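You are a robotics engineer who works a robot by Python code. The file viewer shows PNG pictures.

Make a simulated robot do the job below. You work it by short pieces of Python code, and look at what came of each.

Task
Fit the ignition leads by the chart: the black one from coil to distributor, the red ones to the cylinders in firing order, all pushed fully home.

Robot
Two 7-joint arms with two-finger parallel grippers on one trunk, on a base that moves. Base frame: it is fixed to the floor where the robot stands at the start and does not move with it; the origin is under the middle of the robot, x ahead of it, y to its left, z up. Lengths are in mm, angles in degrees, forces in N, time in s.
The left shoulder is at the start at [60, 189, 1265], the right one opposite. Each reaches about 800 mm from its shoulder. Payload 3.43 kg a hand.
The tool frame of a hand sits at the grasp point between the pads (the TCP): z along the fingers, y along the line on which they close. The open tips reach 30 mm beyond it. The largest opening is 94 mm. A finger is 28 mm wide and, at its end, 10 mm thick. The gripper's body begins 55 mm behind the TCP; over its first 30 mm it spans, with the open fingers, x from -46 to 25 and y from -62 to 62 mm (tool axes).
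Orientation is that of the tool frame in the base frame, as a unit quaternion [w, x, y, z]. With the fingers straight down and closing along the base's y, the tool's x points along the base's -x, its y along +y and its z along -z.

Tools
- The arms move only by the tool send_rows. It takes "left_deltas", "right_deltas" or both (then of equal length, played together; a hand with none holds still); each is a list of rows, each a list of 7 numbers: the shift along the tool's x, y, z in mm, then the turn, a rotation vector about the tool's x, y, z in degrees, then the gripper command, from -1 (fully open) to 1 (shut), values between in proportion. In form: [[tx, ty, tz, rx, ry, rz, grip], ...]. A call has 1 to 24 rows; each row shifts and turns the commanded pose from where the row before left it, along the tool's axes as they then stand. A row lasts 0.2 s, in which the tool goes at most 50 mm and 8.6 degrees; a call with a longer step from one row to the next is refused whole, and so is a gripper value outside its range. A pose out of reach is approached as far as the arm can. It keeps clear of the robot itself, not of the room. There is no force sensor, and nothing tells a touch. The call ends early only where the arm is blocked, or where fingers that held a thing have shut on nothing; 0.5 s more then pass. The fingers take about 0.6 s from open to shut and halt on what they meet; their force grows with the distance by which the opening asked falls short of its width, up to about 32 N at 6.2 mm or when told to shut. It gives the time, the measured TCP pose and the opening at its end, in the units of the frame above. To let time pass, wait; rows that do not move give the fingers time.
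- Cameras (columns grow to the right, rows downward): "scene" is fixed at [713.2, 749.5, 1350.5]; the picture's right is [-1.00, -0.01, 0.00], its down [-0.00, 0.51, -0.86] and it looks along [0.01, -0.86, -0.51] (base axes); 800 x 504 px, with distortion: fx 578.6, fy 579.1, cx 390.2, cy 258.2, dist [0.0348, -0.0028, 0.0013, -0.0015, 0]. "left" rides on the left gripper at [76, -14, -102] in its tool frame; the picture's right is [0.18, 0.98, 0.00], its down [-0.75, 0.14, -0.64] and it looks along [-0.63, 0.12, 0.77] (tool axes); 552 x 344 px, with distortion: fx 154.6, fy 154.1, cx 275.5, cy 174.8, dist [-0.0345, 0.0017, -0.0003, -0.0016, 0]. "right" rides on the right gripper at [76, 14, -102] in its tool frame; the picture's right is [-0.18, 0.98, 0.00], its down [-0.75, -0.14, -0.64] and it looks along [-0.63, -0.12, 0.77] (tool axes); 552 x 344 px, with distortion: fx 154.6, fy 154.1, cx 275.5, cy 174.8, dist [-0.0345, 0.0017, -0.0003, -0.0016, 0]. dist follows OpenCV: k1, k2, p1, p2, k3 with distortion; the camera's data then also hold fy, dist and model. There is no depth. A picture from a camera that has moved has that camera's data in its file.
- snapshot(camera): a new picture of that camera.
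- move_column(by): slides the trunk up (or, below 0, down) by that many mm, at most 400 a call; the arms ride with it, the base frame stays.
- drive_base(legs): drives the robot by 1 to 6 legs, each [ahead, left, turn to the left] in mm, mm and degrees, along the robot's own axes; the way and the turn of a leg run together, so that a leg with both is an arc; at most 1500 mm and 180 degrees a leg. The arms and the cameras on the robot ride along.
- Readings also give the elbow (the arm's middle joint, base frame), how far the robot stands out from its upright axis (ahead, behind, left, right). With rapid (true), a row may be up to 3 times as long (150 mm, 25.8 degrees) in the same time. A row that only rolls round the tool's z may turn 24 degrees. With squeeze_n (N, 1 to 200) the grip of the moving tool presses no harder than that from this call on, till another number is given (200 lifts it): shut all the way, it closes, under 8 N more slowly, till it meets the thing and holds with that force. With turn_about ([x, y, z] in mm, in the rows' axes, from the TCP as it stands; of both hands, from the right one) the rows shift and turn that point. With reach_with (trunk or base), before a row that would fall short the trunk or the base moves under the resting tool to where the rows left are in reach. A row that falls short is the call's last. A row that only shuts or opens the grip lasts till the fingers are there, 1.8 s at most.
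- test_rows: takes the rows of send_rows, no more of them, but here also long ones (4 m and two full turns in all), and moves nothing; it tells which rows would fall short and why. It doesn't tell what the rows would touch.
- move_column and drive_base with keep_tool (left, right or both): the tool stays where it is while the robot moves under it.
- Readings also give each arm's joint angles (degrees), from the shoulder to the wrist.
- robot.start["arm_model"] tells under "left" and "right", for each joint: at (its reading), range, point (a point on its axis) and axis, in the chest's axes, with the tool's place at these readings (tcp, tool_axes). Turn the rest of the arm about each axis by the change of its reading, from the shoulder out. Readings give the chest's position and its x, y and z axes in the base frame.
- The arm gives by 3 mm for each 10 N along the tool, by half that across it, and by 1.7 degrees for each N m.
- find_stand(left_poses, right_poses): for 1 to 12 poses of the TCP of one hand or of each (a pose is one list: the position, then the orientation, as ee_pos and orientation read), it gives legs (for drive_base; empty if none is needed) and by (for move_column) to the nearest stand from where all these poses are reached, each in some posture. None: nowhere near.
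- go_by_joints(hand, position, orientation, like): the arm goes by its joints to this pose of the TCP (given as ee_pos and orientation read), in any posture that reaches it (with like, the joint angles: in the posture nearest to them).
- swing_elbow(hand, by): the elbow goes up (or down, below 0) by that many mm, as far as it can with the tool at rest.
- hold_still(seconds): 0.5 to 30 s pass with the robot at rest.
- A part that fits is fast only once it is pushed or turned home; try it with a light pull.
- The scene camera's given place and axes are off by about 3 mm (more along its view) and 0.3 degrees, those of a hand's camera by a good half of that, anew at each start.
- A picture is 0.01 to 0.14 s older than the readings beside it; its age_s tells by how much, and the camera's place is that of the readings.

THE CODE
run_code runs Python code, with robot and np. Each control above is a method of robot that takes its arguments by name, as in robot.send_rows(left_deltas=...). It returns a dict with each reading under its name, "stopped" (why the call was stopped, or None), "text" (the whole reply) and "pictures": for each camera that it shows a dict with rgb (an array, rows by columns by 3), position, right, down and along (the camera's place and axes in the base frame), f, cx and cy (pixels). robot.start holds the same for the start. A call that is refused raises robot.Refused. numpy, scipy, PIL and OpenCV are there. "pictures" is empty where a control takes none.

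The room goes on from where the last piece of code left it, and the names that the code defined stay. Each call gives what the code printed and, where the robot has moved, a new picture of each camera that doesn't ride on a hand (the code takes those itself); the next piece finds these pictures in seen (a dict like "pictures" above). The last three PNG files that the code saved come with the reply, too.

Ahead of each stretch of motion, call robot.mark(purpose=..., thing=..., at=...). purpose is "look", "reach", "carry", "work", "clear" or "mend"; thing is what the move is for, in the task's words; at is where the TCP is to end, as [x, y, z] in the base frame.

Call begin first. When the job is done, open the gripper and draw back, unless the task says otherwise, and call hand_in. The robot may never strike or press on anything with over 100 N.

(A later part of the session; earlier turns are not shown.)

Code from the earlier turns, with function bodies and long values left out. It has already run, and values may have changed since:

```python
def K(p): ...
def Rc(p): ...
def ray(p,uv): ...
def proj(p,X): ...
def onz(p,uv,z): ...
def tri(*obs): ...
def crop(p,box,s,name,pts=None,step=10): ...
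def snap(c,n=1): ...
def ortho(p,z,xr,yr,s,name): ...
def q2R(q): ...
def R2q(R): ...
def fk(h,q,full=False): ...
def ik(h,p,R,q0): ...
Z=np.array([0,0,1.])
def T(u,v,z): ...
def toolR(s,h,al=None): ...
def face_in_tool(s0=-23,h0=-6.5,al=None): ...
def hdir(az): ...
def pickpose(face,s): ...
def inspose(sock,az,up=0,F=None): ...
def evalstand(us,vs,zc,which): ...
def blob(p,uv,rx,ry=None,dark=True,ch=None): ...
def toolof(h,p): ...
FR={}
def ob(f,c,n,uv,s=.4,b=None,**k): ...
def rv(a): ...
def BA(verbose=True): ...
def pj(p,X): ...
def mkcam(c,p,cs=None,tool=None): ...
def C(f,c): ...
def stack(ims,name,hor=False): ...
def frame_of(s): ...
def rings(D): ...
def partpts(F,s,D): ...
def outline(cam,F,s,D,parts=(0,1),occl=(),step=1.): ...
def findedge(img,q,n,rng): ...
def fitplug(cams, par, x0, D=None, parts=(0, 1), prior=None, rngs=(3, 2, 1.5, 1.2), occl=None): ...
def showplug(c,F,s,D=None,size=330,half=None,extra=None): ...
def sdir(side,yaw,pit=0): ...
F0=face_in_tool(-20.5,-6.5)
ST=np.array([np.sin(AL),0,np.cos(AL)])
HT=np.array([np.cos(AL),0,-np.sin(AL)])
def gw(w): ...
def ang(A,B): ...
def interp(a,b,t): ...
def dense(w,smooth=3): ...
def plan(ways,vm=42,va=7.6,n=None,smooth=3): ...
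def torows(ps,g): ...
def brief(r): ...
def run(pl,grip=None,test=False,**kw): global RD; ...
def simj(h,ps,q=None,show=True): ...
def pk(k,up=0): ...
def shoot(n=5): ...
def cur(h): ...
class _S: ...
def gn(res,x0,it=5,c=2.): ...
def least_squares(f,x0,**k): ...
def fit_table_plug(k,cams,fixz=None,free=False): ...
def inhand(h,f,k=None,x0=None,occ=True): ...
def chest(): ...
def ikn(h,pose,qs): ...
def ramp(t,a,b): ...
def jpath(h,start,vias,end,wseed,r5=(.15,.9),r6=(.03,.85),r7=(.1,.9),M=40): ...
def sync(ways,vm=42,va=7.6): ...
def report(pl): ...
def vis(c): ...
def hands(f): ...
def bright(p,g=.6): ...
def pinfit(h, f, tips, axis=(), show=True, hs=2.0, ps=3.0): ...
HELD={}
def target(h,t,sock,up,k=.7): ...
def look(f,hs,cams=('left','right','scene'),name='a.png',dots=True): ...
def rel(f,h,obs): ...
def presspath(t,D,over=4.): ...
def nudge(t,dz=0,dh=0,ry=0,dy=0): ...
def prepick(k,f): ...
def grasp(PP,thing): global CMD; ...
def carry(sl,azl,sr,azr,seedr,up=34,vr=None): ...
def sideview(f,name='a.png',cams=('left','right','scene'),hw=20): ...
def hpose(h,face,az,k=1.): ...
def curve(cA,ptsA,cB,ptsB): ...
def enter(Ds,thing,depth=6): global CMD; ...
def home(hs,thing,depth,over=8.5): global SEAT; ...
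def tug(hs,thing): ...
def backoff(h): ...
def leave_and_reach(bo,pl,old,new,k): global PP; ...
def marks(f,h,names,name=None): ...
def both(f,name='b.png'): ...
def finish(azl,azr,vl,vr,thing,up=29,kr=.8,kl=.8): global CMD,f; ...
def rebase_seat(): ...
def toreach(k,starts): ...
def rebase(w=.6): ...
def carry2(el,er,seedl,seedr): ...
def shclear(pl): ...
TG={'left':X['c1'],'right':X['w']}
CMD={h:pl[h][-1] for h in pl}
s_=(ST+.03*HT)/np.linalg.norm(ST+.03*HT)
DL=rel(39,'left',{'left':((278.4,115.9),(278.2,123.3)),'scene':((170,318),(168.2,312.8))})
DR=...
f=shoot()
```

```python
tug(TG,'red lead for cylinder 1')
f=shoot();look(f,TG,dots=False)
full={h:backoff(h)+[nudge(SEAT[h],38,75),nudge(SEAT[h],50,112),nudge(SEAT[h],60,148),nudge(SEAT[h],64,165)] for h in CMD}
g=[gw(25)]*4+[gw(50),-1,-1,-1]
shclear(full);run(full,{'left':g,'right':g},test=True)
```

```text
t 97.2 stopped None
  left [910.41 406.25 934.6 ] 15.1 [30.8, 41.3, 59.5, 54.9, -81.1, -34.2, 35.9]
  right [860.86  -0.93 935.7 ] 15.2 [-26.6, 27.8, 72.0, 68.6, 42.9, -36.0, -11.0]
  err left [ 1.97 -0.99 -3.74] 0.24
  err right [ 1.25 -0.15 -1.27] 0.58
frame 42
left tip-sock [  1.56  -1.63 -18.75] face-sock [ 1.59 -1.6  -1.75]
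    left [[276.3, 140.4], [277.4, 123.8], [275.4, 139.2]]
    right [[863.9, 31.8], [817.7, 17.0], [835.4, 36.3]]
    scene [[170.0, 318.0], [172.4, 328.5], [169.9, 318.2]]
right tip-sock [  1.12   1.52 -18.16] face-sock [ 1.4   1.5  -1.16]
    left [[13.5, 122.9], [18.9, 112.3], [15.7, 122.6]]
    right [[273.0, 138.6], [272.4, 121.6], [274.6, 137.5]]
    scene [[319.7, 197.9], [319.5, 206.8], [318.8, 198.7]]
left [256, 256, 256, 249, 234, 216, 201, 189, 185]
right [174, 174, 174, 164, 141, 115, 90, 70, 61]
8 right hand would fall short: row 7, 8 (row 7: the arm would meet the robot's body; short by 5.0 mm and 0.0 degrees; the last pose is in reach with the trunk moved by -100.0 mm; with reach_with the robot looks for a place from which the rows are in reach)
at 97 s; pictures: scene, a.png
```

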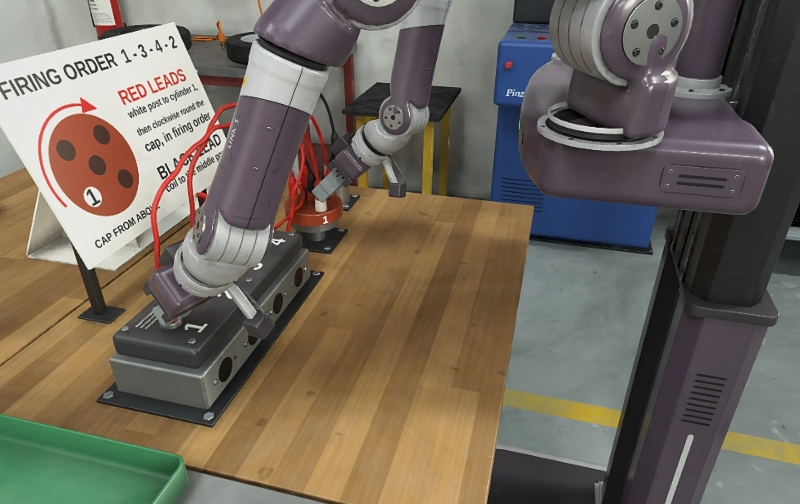

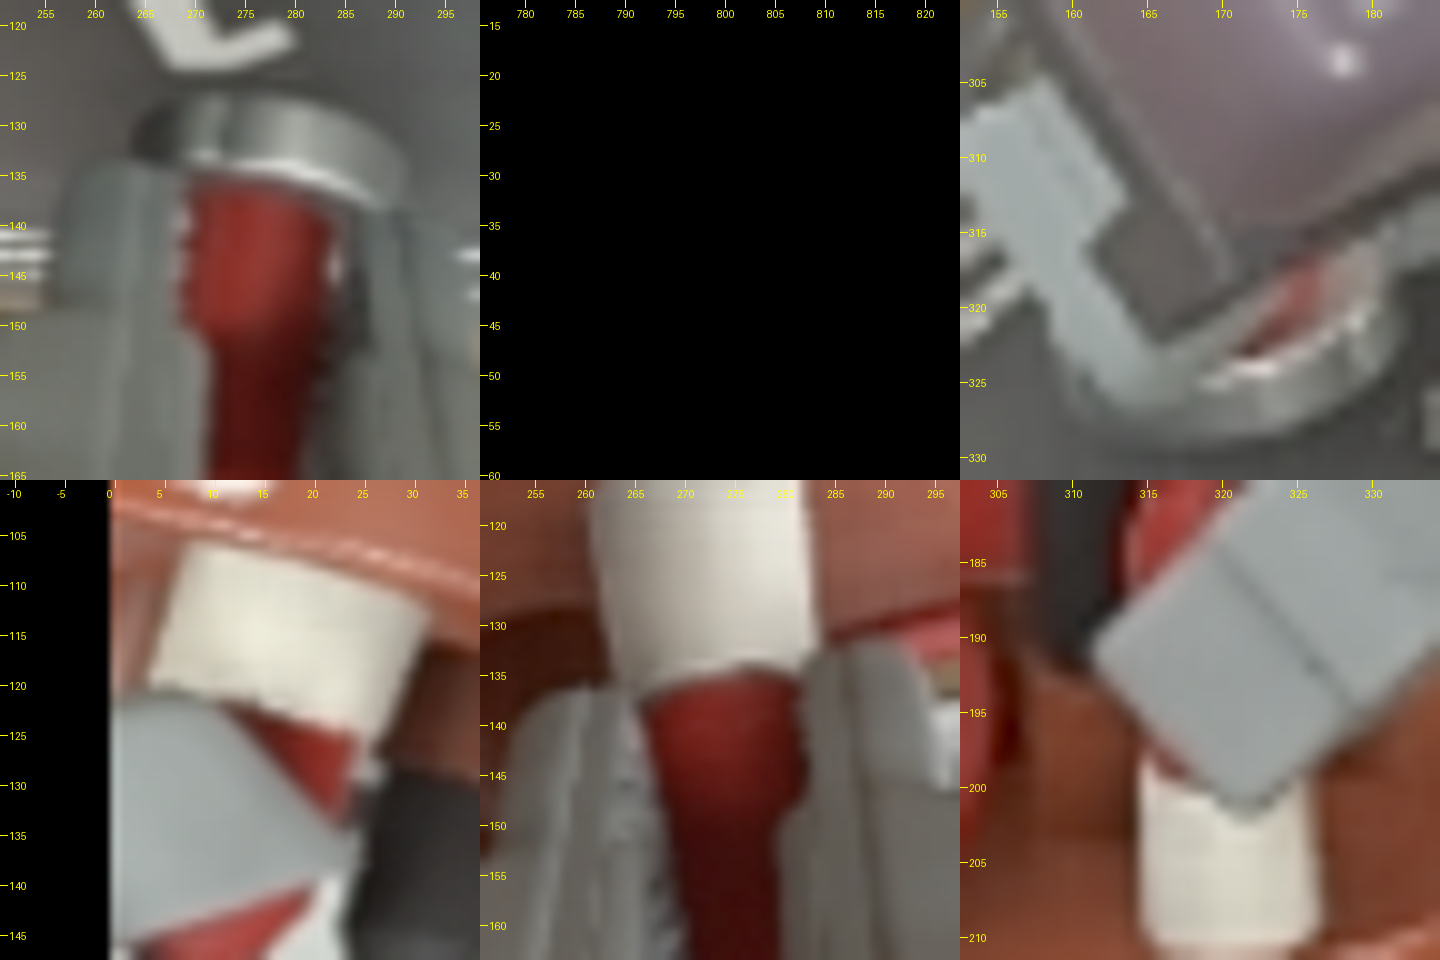

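```python
full={h:backoff(h)+[nudge(SEAT[h],32,78,5),nudge(SEAT[h],38,118,12),nudge(SEAT[h],42,155,19),nudge(SEAT[h],44,172,23)] for h in CMD}
r=run(full,{'left':g,'right':g},test=True)
if 'every row' in r['text']:
    robot.mark(purpose='clear',thing='red lead for cylinder 1',at=full['right'][-1][0].tolist())
    run(full,{'left':g,'right':g})
    f=shoot(8)
    crop(FR[f]['scene'],(130,50,380,345),5,'a.png',step=20)
    crop(bright(FR[f]['left'],.8),(60,110,330,220),6,'b.png',step=20);crop(bright(FR[f]['right'],.8),(170,100,460,220),6,'c.png',step=20)
```

```text
8 every row is in reach
t 99.3 stopped None
  left [767.36 464.66 987.6 ] 94.1 [42.0, 25.1, 48.0, 87.0, -117.8, -21.7, 57.3]
  right [708.14  22.15 985.3 ] 93.3 [-38.2, 5.6, 66.6, 100.4, 61.6, -18.4, -16.5]
  err left [ 0.22 -0.37  0.56] 0.41
  err right [ 0.57 -0.12  1.25] 0.42
frame 43
at 99 s; pictures: scene, a.png, b.png, c.png
```

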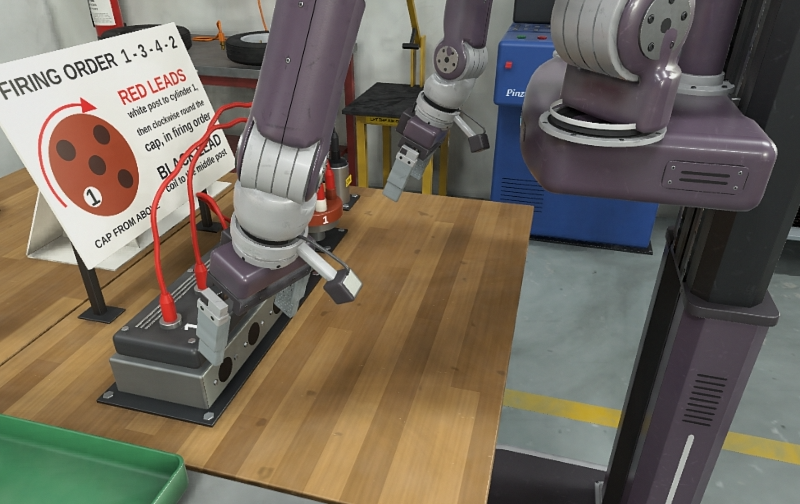

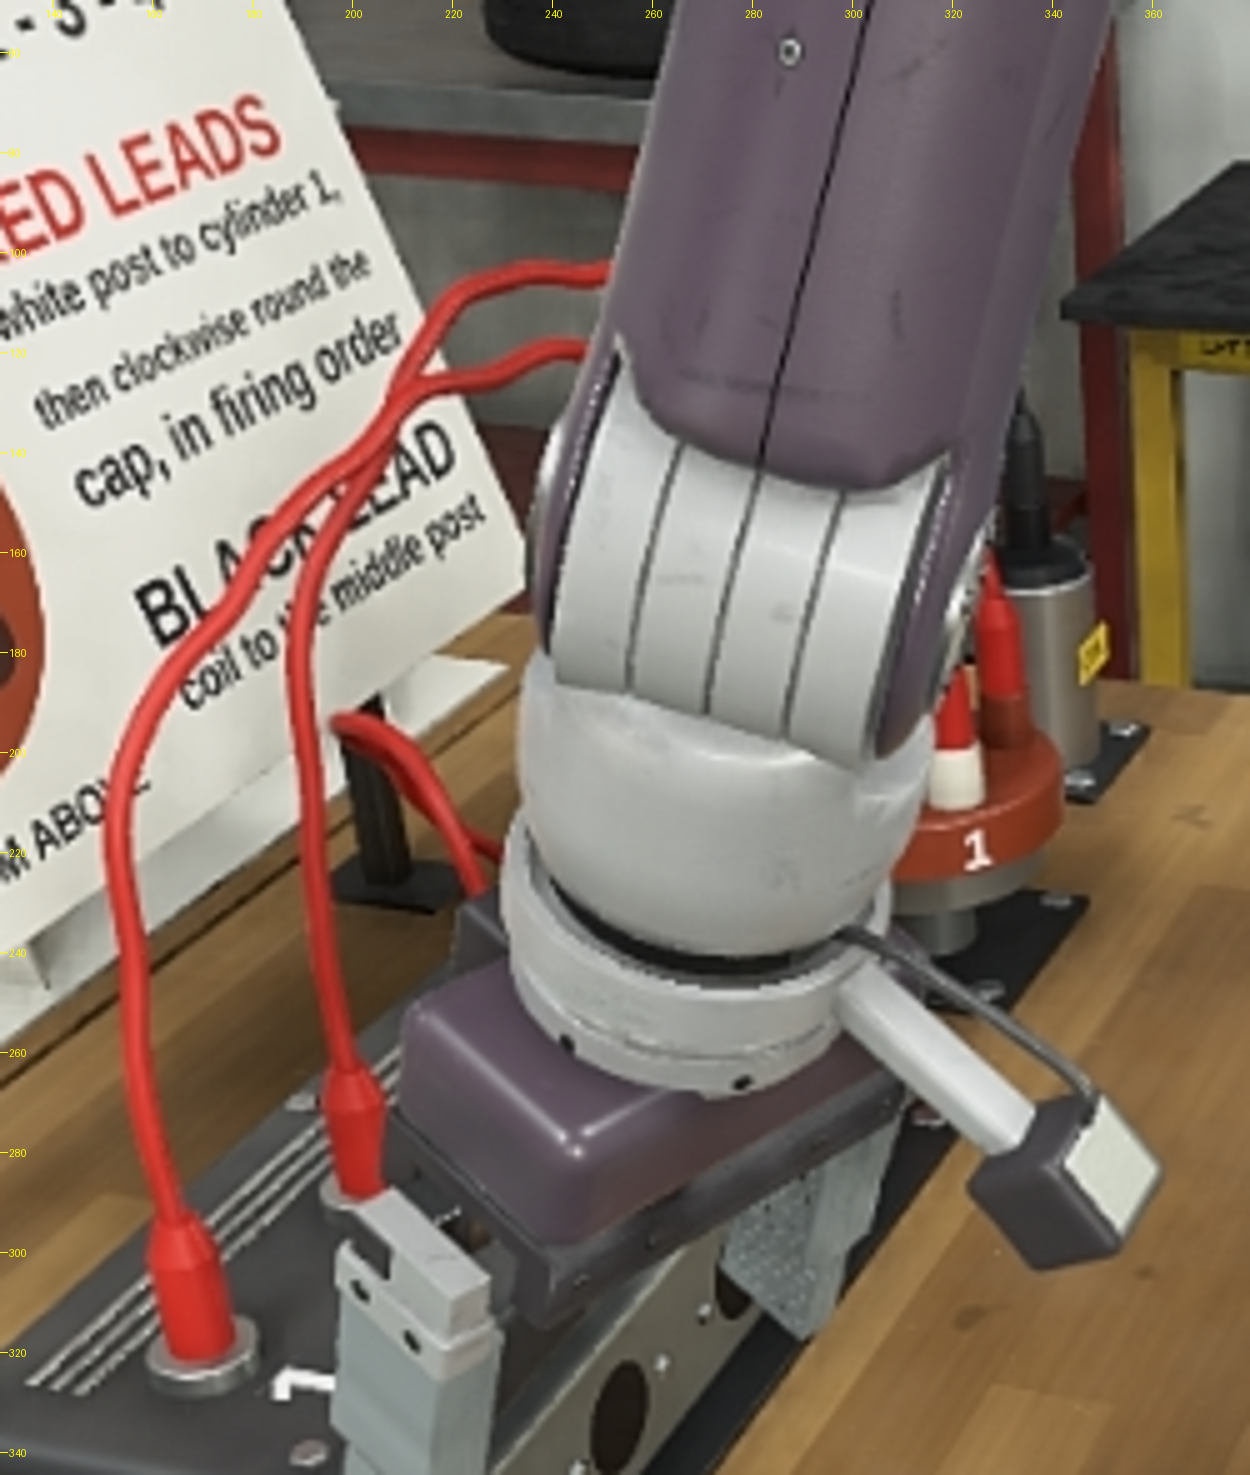

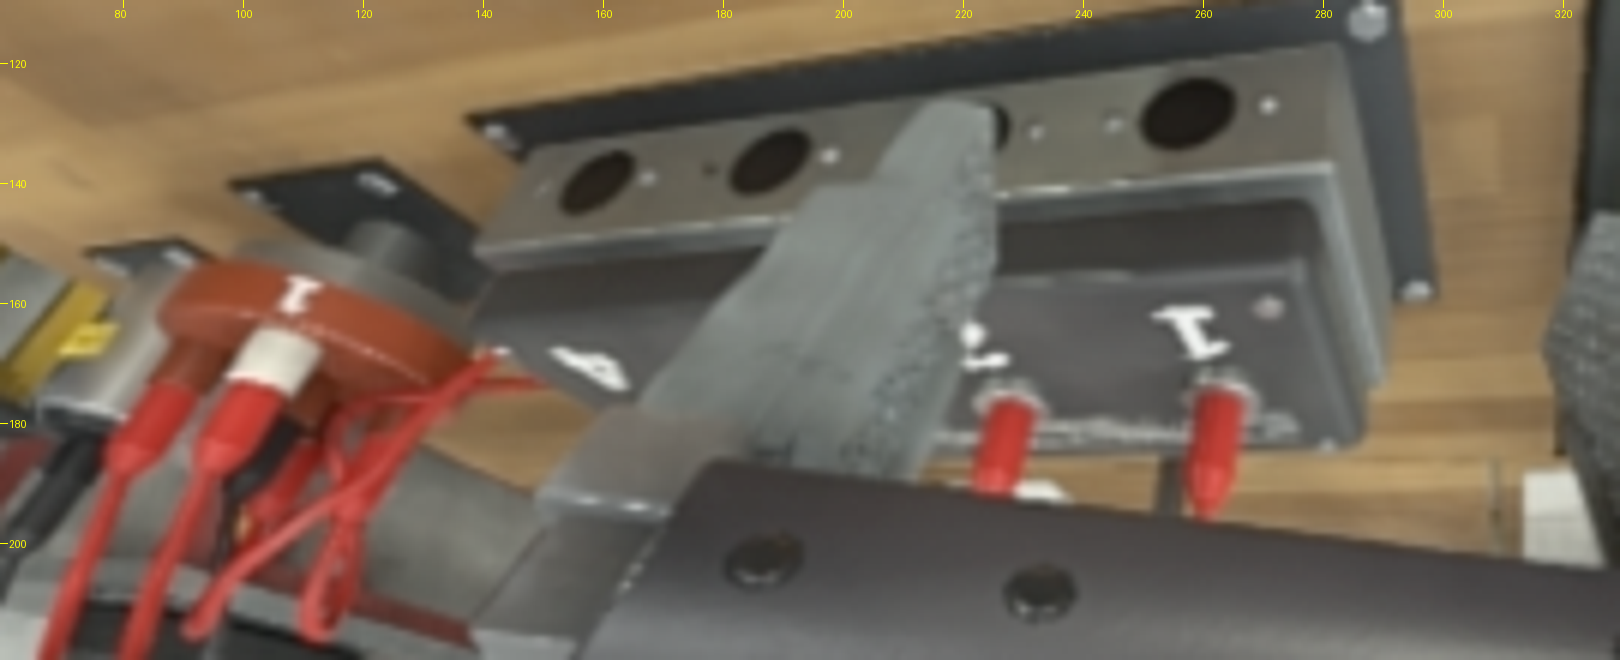

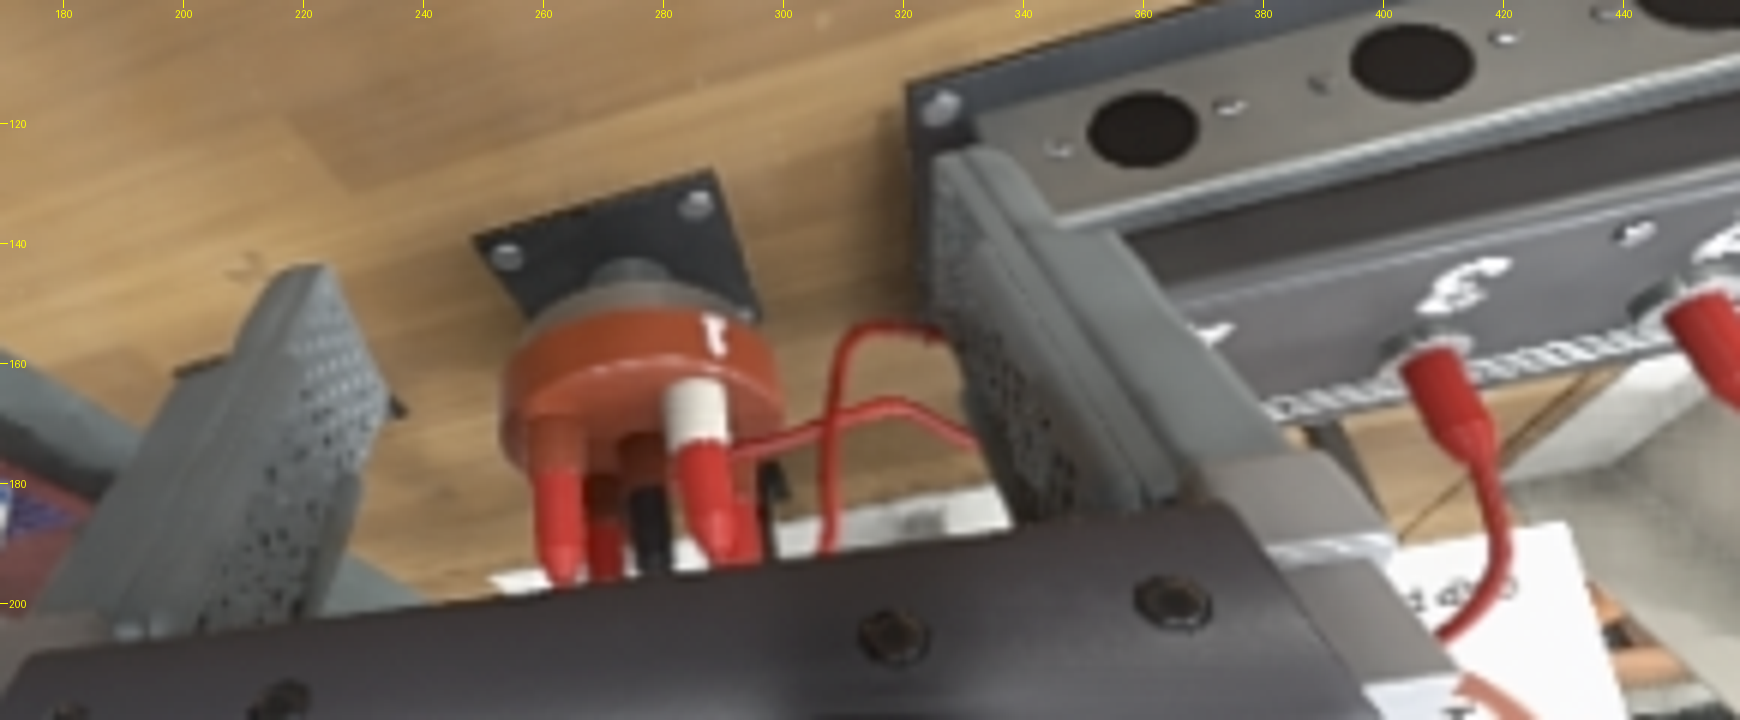

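Request:
hand_in()

```text
Handed in.
```

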